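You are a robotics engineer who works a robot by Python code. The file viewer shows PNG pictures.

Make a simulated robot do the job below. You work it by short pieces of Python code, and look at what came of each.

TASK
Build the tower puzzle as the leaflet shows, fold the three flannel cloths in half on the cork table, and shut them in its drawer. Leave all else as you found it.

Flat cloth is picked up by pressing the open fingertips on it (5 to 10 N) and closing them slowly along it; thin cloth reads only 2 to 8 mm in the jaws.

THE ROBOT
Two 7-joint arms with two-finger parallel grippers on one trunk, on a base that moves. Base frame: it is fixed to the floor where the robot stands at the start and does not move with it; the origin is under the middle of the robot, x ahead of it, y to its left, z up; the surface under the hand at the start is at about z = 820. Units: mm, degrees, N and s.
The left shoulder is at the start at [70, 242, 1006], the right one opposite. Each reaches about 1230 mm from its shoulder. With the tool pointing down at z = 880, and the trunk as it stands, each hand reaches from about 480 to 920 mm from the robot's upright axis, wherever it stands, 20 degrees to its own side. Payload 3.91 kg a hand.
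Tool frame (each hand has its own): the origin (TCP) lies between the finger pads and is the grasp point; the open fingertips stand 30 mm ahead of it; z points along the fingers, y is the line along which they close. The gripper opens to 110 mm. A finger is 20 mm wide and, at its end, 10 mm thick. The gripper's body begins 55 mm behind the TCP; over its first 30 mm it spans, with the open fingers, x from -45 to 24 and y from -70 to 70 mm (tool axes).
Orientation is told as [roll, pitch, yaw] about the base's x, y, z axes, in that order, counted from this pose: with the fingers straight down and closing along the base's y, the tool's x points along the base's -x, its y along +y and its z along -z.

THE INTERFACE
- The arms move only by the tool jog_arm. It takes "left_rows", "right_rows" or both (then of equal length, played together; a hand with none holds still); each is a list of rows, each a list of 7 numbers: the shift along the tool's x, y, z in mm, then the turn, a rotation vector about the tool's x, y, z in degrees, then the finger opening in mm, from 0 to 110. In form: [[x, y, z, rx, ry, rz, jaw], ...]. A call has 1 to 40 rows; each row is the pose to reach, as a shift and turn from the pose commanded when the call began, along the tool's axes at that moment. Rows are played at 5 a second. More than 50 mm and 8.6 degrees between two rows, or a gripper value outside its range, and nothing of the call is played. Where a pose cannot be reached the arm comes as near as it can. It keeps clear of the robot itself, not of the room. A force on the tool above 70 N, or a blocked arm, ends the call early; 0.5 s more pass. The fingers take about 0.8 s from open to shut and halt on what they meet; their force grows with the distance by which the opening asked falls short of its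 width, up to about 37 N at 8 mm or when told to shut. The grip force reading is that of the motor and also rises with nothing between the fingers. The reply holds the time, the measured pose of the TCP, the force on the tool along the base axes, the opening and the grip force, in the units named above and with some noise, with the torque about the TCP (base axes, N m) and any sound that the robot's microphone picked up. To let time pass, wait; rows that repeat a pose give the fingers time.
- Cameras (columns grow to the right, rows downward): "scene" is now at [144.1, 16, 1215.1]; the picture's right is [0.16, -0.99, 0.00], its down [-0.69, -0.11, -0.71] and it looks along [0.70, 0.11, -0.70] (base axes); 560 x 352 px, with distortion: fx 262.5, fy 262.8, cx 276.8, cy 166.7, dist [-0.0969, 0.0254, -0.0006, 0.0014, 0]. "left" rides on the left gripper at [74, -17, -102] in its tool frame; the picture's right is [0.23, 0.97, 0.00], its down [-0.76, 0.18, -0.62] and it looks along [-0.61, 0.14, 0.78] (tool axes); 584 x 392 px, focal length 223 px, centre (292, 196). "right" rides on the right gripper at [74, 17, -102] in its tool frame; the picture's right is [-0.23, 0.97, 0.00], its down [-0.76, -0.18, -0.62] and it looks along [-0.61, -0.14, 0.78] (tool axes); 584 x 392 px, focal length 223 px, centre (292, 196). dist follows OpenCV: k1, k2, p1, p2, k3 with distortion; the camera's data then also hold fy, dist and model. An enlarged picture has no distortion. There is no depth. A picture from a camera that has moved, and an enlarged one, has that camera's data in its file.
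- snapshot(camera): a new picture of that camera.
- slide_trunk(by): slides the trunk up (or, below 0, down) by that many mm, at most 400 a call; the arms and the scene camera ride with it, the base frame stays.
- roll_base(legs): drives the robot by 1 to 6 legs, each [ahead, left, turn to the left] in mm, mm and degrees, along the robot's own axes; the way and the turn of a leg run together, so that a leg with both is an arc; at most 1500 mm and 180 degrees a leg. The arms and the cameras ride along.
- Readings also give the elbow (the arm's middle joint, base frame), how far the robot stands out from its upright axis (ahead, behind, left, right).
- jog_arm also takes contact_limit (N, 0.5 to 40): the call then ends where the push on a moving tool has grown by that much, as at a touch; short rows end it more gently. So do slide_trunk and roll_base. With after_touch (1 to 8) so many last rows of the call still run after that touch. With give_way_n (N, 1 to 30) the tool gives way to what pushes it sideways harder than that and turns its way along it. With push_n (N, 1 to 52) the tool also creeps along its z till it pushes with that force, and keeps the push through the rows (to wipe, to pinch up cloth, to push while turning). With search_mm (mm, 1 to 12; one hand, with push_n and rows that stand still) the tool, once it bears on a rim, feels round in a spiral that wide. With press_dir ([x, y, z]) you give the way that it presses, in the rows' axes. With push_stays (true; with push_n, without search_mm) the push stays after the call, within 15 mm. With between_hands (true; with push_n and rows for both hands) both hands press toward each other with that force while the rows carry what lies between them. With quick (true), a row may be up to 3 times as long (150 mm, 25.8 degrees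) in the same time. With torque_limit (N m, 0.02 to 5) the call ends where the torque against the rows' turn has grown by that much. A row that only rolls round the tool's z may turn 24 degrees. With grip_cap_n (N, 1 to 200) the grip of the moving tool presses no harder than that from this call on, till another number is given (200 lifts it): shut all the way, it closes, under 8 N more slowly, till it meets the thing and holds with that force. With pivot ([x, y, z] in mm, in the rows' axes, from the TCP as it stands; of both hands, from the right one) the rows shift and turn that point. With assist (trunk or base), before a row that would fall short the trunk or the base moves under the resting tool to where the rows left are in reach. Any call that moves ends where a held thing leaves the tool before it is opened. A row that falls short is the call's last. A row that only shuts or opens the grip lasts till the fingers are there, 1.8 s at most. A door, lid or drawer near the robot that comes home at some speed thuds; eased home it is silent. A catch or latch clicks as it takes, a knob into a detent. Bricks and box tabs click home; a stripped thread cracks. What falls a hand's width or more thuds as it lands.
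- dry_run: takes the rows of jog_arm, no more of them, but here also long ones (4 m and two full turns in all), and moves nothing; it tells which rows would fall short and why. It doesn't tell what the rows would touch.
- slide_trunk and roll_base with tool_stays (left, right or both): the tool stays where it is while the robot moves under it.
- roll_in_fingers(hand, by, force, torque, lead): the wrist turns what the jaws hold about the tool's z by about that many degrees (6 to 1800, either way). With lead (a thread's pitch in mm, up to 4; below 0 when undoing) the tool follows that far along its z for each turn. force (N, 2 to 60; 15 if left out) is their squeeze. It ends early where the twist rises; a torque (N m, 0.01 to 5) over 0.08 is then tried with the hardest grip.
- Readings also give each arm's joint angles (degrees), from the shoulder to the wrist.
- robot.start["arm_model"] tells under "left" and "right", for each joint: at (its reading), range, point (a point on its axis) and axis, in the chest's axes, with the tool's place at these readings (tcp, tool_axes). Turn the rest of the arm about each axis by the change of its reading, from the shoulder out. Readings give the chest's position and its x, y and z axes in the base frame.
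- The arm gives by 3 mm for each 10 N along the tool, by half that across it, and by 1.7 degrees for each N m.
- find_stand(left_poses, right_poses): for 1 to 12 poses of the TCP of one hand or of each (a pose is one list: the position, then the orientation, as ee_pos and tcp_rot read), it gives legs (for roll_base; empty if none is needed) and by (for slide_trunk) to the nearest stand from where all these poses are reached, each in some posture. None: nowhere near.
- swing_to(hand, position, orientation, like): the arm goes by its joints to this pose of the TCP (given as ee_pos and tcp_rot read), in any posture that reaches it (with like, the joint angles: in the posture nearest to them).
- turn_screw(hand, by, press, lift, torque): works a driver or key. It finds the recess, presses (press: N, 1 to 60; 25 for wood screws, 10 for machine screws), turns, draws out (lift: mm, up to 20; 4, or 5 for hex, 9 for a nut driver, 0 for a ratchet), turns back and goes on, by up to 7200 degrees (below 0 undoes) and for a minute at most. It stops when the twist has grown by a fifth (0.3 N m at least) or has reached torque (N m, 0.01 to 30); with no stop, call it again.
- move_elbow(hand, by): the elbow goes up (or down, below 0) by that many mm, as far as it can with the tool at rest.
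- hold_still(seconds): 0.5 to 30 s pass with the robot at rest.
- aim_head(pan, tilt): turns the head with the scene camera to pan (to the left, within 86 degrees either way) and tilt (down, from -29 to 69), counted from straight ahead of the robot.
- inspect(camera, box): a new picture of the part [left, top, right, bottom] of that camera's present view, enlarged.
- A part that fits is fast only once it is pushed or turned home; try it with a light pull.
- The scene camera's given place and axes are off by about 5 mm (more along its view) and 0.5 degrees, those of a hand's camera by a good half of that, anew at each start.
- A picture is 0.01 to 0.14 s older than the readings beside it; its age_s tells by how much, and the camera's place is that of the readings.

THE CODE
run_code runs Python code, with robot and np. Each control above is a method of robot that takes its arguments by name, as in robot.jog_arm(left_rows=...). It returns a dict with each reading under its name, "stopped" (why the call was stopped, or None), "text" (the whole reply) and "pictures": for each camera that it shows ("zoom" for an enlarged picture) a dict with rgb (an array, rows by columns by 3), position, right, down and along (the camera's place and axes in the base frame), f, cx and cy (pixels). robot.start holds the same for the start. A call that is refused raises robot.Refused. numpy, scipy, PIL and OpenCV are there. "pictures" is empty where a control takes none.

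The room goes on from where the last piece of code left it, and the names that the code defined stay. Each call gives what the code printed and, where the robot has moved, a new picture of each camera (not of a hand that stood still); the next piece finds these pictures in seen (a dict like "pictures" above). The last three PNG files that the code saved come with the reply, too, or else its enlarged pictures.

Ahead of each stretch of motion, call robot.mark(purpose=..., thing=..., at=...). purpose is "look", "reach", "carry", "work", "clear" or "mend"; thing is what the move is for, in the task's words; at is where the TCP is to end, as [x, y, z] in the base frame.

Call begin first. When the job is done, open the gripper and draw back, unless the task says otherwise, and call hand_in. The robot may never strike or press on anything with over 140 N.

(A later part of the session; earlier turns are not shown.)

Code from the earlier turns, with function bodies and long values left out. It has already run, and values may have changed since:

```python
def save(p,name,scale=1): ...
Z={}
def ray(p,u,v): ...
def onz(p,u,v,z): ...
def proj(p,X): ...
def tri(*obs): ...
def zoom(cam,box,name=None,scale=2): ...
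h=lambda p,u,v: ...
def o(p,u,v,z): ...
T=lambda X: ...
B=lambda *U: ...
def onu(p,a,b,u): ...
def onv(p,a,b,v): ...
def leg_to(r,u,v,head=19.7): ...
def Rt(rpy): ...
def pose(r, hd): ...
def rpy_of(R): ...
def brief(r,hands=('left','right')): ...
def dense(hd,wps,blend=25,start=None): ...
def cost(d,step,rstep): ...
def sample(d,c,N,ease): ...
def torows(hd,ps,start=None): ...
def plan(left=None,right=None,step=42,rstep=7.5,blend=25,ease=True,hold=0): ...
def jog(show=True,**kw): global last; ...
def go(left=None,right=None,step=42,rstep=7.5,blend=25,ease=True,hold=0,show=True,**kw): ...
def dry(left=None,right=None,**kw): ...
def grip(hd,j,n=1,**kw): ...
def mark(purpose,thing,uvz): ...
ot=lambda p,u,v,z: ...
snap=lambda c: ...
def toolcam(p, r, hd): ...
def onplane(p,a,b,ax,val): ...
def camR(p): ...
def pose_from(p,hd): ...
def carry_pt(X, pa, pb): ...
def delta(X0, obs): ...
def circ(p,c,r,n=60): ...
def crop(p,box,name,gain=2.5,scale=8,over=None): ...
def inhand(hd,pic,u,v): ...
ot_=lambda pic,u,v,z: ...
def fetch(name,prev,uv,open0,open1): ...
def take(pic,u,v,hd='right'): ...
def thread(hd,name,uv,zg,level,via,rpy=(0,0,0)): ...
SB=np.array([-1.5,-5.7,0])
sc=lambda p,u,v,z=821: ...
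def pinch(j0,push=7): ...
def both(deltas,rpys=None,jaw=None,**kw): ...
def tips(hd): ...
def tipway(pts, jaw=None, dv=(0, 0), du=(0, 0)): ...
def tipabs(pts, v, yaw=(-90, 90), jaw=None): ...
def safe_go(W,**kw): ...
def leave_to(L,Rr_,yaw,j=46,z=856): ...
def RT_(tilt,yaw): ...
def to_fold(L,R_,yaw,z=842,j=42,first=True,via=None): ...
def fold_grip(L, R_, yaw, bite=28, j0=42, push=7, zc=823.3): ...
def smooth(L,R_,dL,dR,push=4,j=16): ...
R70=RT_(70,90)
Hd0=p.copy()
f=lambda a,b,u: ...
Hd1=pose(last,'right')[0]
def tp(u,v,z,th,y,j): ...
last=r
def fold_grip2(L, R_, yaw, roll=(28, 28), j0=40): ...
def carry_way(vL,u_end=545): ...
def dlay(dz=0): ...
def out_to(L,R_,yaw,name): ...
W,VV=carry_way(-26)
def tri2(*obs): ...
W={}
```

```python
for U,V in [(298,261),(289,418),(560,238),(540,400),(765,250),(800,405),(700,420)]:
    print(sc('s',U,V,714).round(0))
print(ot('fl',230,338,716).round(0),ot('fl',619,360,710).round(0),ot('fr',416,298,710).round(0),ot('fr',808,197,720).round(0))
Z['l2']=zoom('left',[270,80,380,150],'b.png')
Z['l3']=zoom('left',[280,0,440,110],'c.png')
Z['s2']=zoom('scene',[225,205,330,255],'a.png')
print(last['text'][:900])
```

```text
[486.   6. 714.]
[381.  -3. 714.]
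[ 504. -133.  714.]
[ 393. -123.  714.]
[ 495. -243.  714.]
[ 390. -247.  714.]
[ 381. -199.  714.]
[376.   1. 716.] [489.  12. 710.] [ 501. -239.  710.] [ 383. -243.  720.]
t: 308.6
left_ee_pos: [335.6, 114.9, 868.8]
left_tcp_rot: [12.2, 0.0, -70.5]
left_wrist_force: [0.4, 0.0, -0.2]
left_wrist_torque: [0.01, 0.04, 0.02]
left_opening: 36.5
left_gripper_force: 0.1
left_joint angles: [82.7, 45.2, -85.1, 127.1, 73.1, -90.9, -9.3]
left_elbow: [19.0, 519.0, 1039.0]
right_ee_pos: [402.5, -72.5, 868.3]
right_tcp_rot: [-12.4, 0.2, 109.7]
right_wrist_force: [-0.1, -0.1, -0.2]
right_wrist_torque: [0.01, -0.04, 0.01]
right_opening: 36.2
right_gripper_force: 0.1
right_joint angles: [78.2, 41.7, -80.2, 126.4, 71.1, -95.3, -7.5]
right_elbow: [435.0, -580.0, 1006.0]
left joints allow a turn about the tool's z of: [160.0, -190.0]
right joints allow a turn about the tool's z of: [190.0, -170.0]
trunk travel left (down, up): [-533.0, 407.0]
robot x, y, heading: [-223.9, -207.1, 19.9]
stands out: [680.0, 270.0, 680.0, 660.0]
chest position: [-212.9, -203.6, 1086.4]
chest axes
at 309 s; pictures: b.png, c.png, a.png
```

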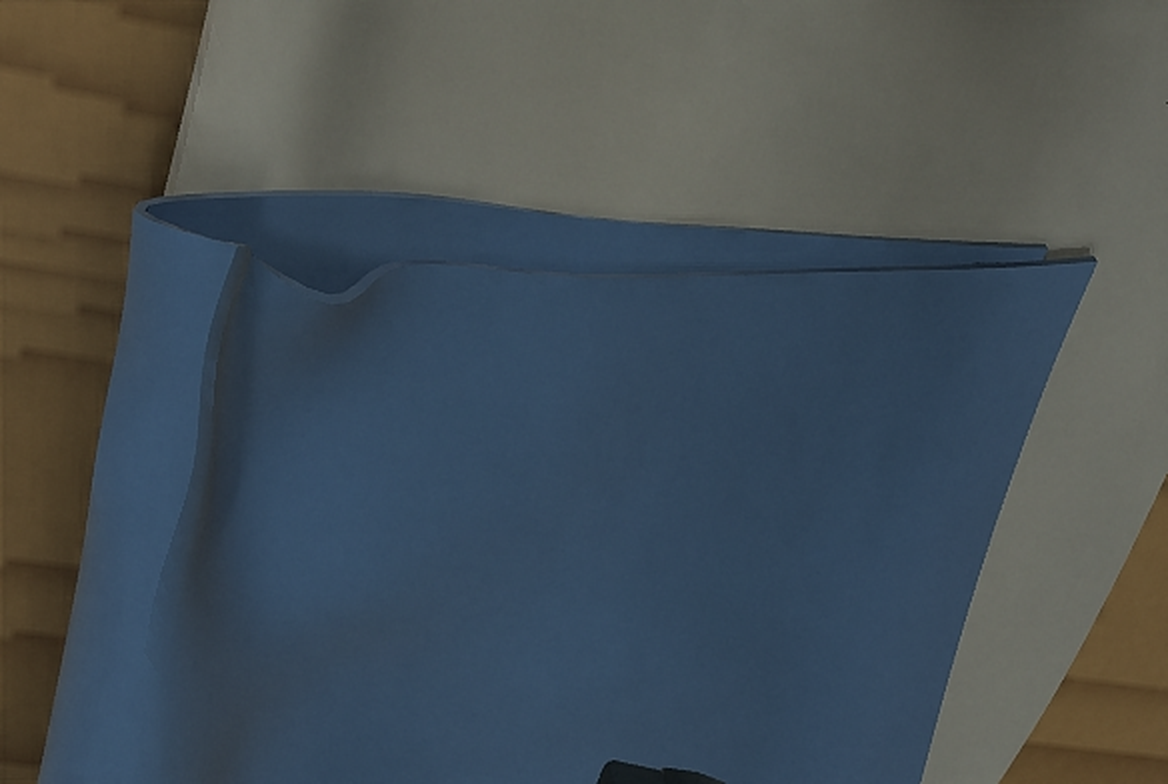

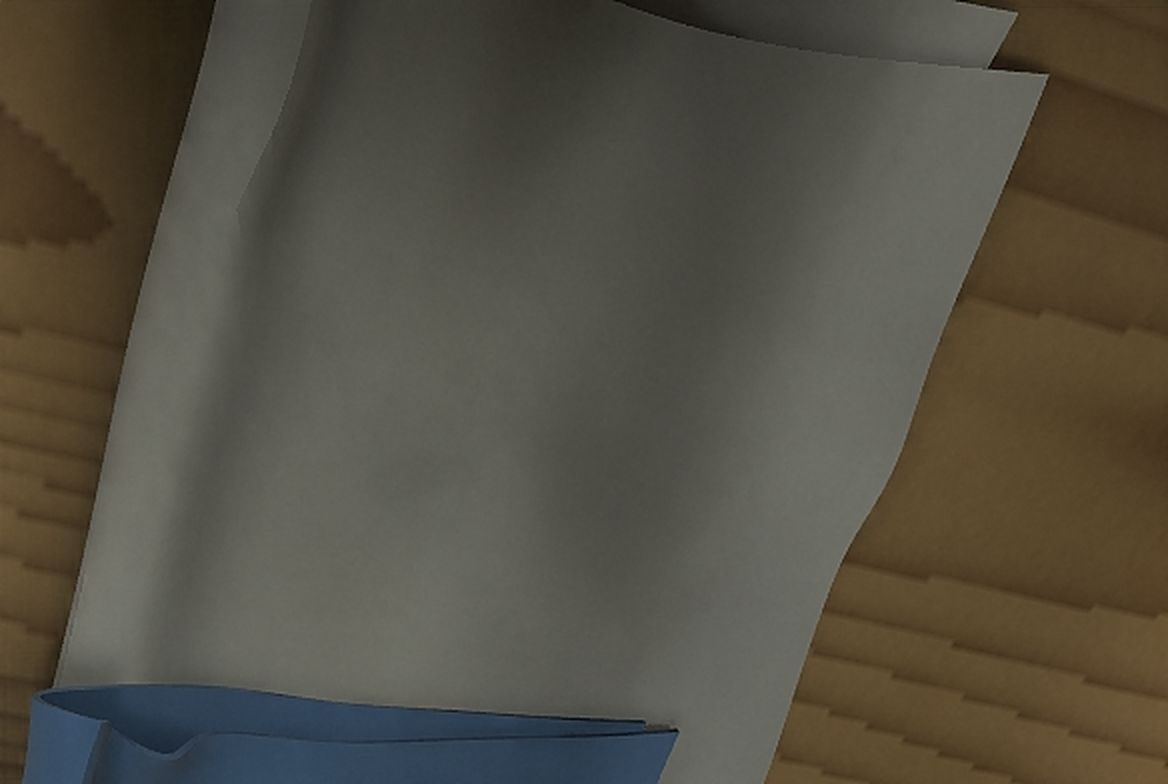

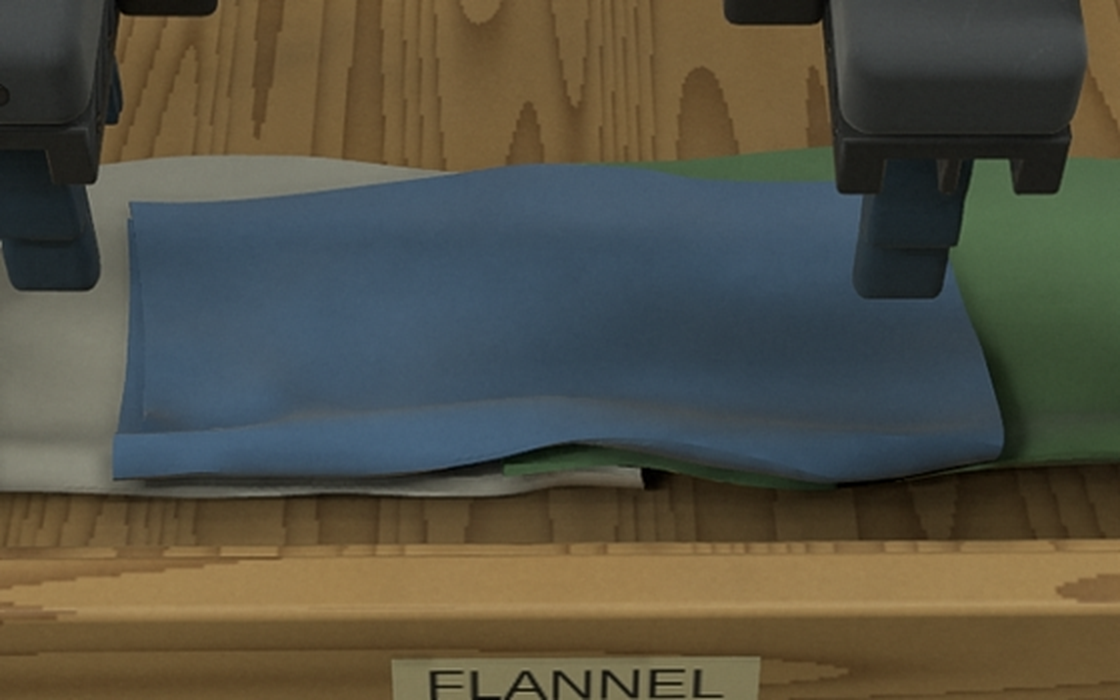

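```python
print(T(onz(seen['right'],436,150,725)).round(1), T(onz(seen['scene'],279,283.5,725)).round(1)+SB)
print(rpy_of(R70), Hd0, Hd1)
WL=[((360,80,905),RT_(8,-90),40),((370,190,930),RT_(5,-90),40)]
WR=[tp(238,-145,828,14,90,36),tp(213,-129,752,45,90,36),((186,-128.2,738),R70,36),((228.4,-128.2,728.8),R70,36)]
P=plan(left=WL,right=WR,step=34,blend=30)
print(len(P['right_rows']))
print(robot.dry_run(**P)['text'])
```

```text
[ 239.6 -134.2  725. ] [ 242.3 -128.9  725. ]
[-70.  -0.  90.] [ 573.5 -124.3  729.1] [ 228.4 -128.2  728.8]
14
every row is in reach
at 309 s; pictures: scene
```

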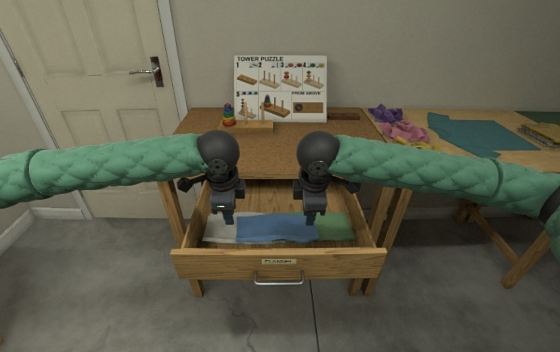

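```python
mark('reach','drawer handle',(228.4,-128.2,728.8))
WR=[tp(238,-145,828,14,90,38),tp(213,-129,752,45,90,40),((186,-128.2,739),R70,40),((228.4,-128.2,728.8),R70,40)]
safe_go({'left':WL,'right':WR},step=28,rstep=6,blend=25)
Z['fr']=zoom('right',[180,80,400,240],'c.png')
```

```text
t=313.4 stopped=None 
 left: uvz=[370.1 189.2 930.3] rpy=[  4.9   0.3 -90.1] F=[ 0.1  0.2 -0.3] tq=[-0.03 0.01 0.01] open=39.4 gf=0.2
 right: uvz=[ 227.5 -128.4  728.4] rpy=[-70.   0.  90.] F=[-2.5 -0.1 -0.5] tq=[-0.03 -0.21 0.00] open=39.4 gf=0.0
  >> left joints allow a turn about the tool's z of: [140.0, -200.0] | right joints allow a turn about the tool's z of: [230.0, -240.0]
at 313 s; pictures: scene, right, left, c.png
```

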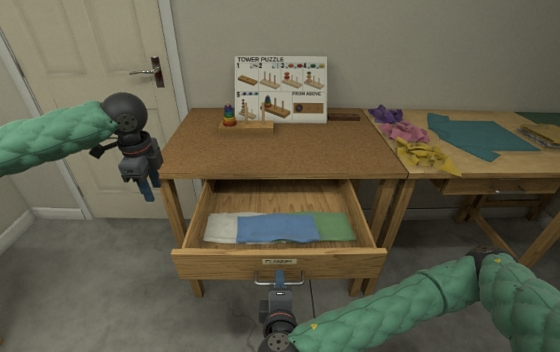

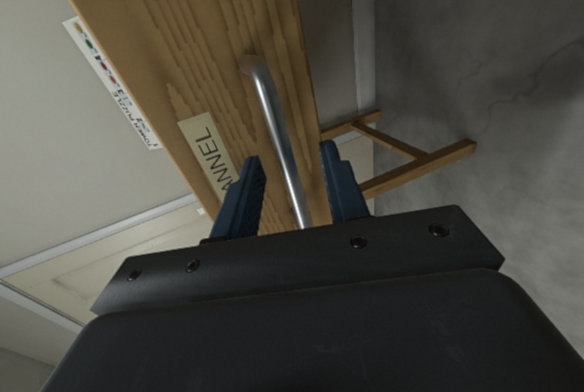

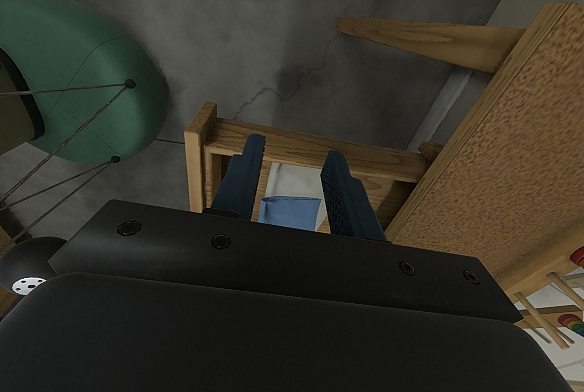

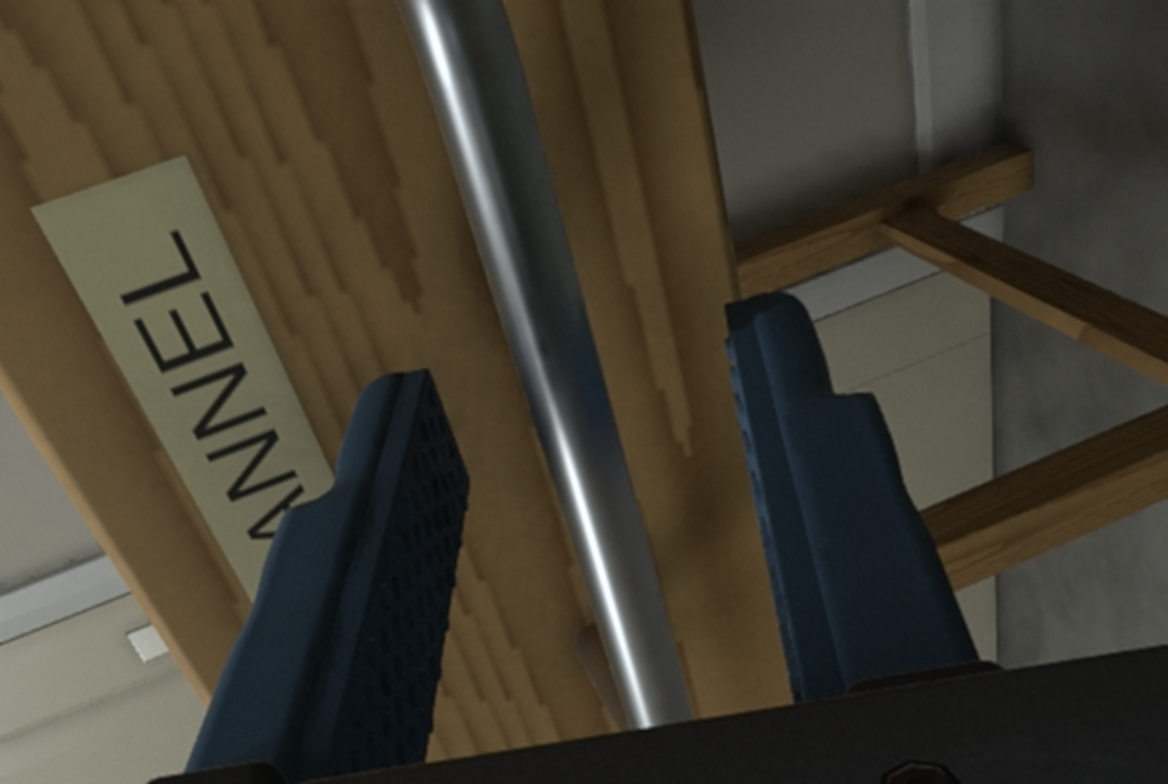

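```python
mark('work','drawer',tuple(Hd0))
grip('right',0)
d=(Hd0-Hd1)/np.linalg.norm(Hd0-Hd1)
safe_go({'right':[(Hd0-20*d,R70,0)]},step=22)
print(T(np.array(last['right_elbow'])).round(0))
Z['s']=zoom('scene',[140,140,420,315],'a.png')
```

```text
t=314.1 stopped=None 
 right: uvz=[ 227.7 -128.8  729.1] rpy=[-70.    0.2  90. ] F=[-1.5  0.1  3.2] tq=[-0.12 -0.25 0.02] open=9.6 gf=36.9
  >> right joints allow a turn about the tool's z of: [230.0, -240.0]
t=317.8 stopped=None 
 right: uvz=[ 552.5 -125.3  729.4] rpy=[-70.    0.2  90.2] F=[-4.7 -6.3  4.4] tq=[-0.18 -0.22 0.27] open=9.6 gf=37.0
  >> right joints allow a turn about the tool's z of: [230.0, -220.0]
[ 240. -601.  899.]
at 318 s; pictures: scene, right, a.png
```

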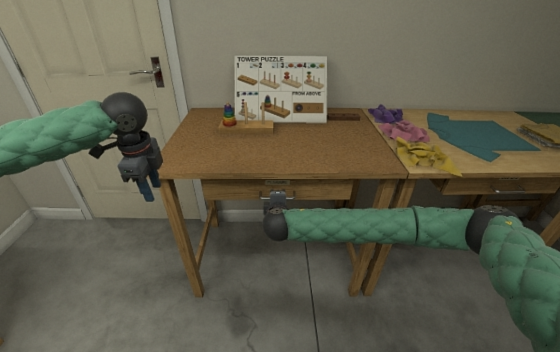

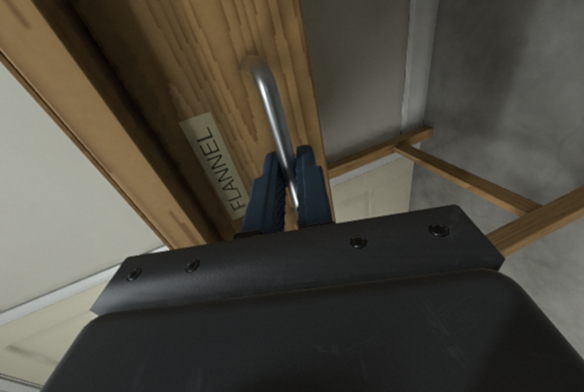

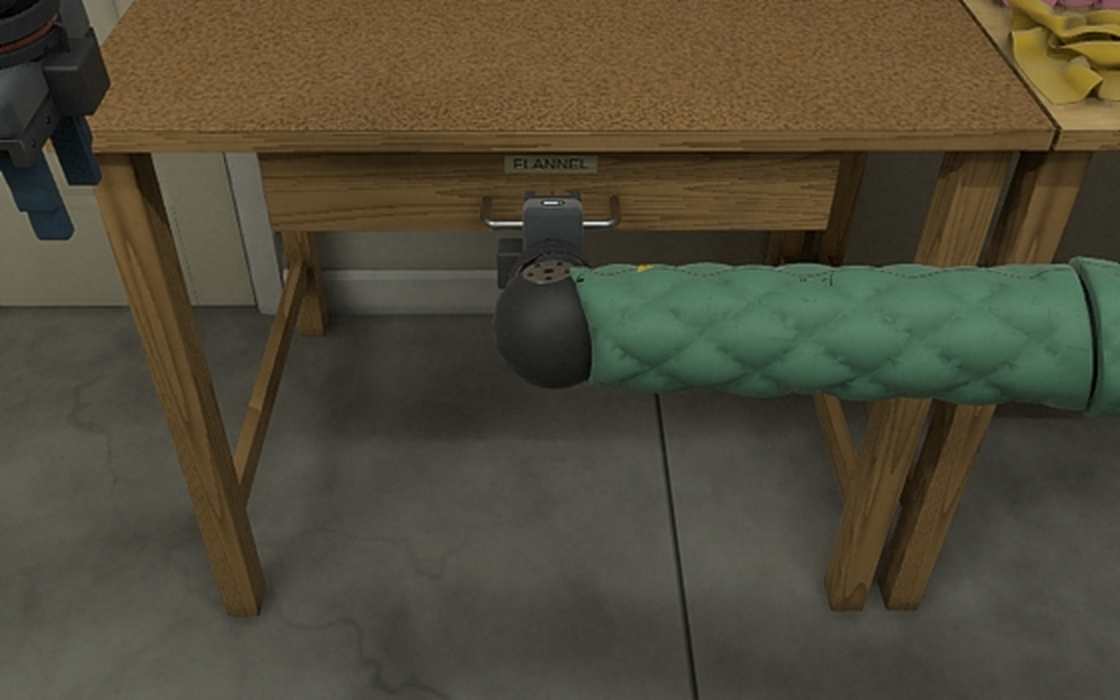

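```python
go(right=[(Hd0+4*d+np.array([0,-1.5,0.5]),R70,0)],step=3.5,contact_limit=8)
print(last['text'][-500:])
```

```text
t=320.2 stopped=stopped in row 9 (right hand): the force on the tool changed by as much as was asked; the commanded pose now lies on the row's line, as far along as the tool got 
 right: uvz=[ 572.7 -125.1  729.4] rpy=[-69.9   0.2  90.1] F=[-3.3 -4.   1.1] tq=[-0.31 -0.26 -0.02] open=9.6 gf=36.8
  >> right joints allow a turn about the tool's z of: [230.0, -220.0] | heard: thud | stopped in row 9 (right hand): the force on the tool changed by as much as was asked; the commanded pose now lies on the row's line, as far along as the tool got
t the tool's z of: [230.0, -220.0]
trunk travel left (down, up): [-533.0, 407.0]
robot x, y, heading: [-223.8, -207.0, 19.9]
stands out: [880.0, 270.0, 800.0, 550.0]
chest position: [-213.8, -202.0, 1087.2]
chest axes: [[0.9399, 0.3415, -0.0089], [-0.3415, 0.9399, -0.0019], [0.0078, 0.0048, 1.0]]
head pan, tilt: [-0.1, 33.0]
heard: thud
stopped in row 9 (right hand): the force on the tool changed by as much as was asked; the commanded pose now lies on the row's line, as far along as the tool got
at 320 s; pictures: scene, right
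```

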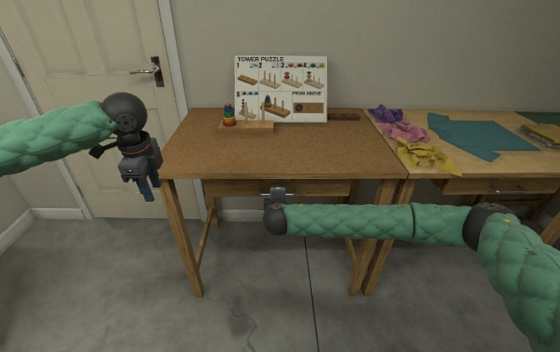

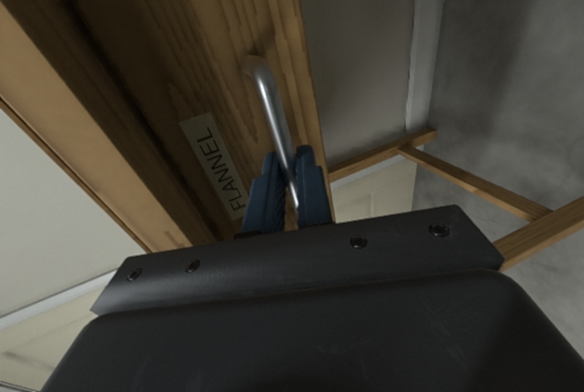

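```python
mark('clear','drawer handle',(420,-215,800))
grip('right',40)
p,Rr=pose(last,'right')
safe_go({'right':[(p-55*Rr[:,2],Rr,44),((420,-215,800),RT_(55,90),50)]},step=30,blend=25)
Z['s']=zoom('scene',[140,140,420,315],'a.png')
Z['t']=zoom('scene',[205,50,345,138],'b.png')
Z['t2']=zoom('scene',[210,92,282,137],'c.png')
```

```text
t=321.4 stopped=None 
 right: uvz=[ 572.4 -125.4  729.9] rpy=[-69.8   0.4  90.1] F=[-2.5 -0.2 -0.6] tq=[-0.03 -0.23 0.01] open=39.7 gf=0.0
  >> right joints allow a turn about the tool's z of: [230.0, -220.0]
t=323.6 stopped=None 
 right: uvz=[ 420.2 -214.   796.6] rpy=[-54.9  -0.9  89.8] F=[-1.7 -0.1 -0.8] tq=[-0.02 -0.26 0.00] open=50.8 gf=0.0
  >> right joints allow a turn about the tool's z of: [250.0, -220.0]
at 324 s; pictures: scene, right, a.png, b.png, c.png
```

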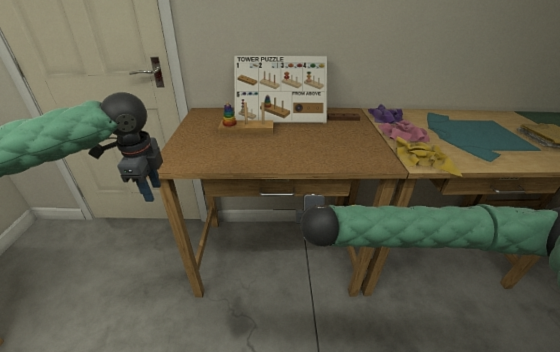

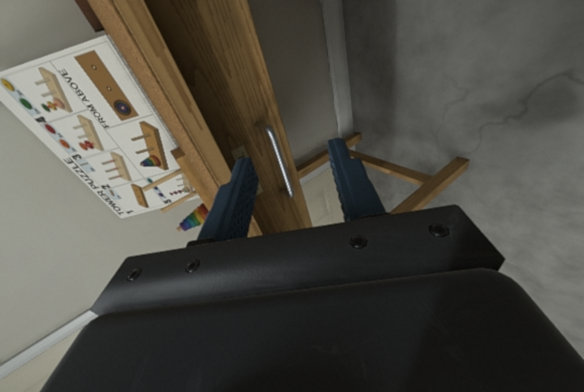

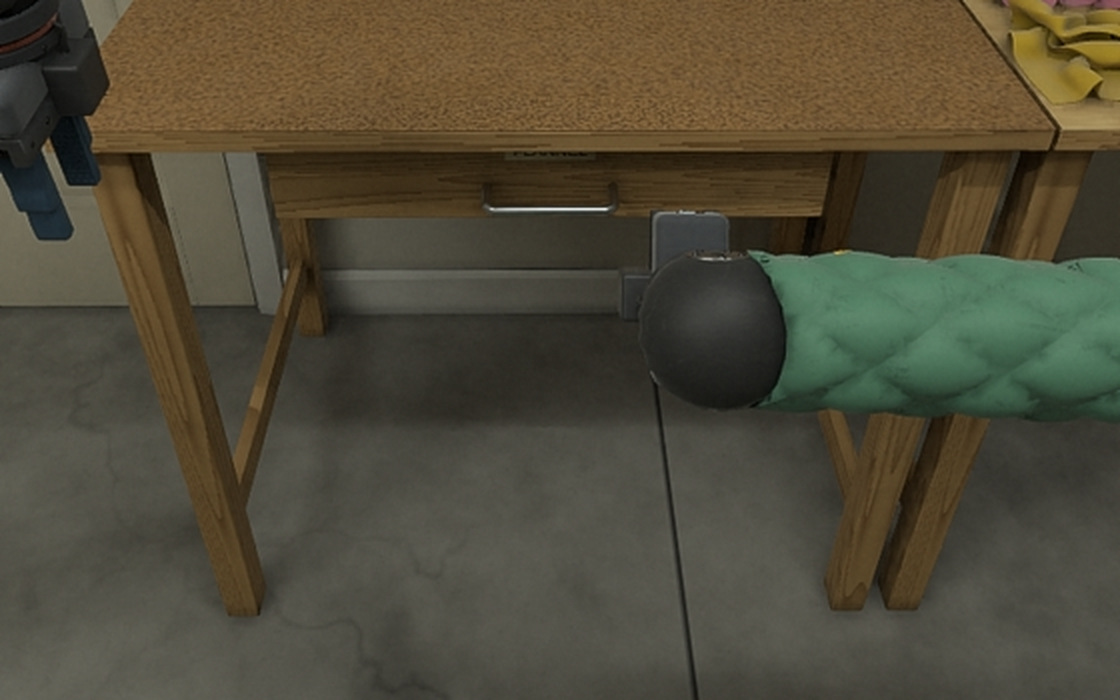

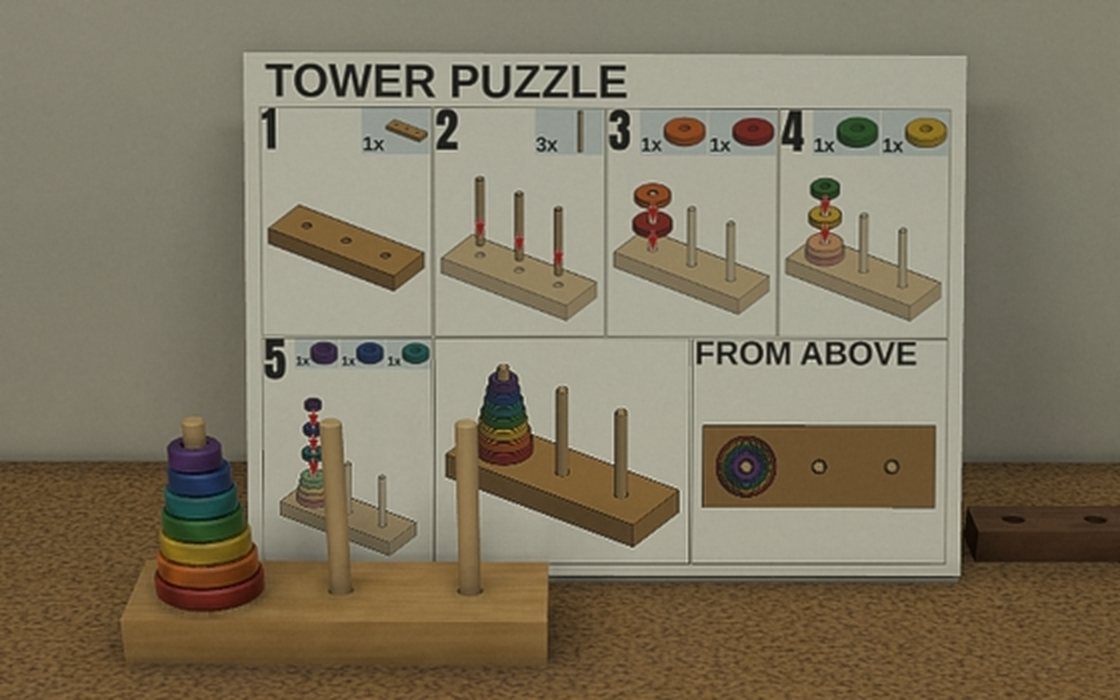

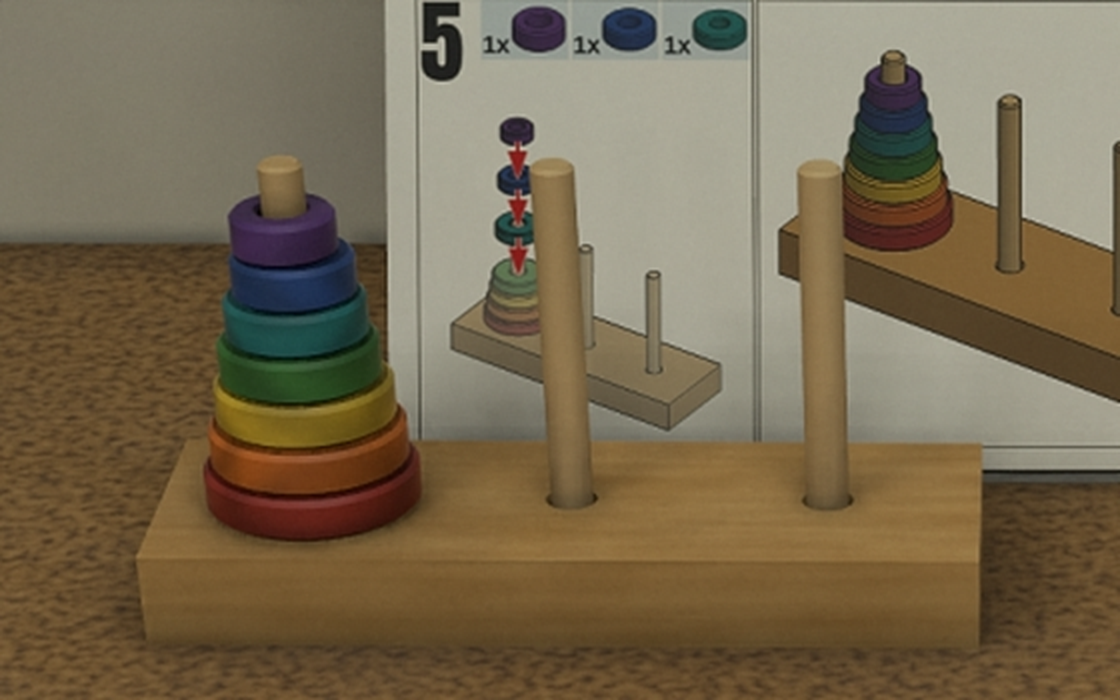

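```python
print(sc('s',550,209,725).round(1))
Z['h']=zoom('right',[200,70,340,230],'a.png')
print(T(onz(seen['right'],279,165,725)).round(1))
```

```text
[ 587.6 -123.2  725. ]
[ 594.6 -124.5  725. ]
at 324 s; pictures: a.png
```

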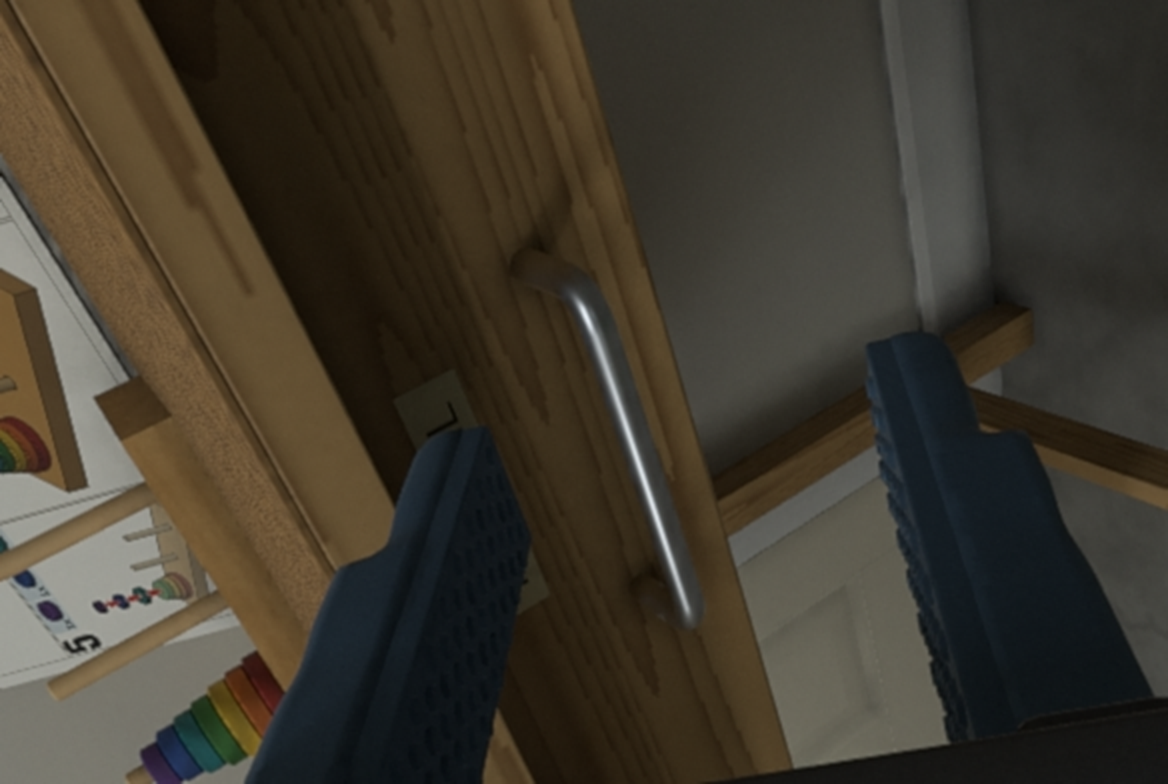

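Request:
hand_in()

```text
Handed in.
```

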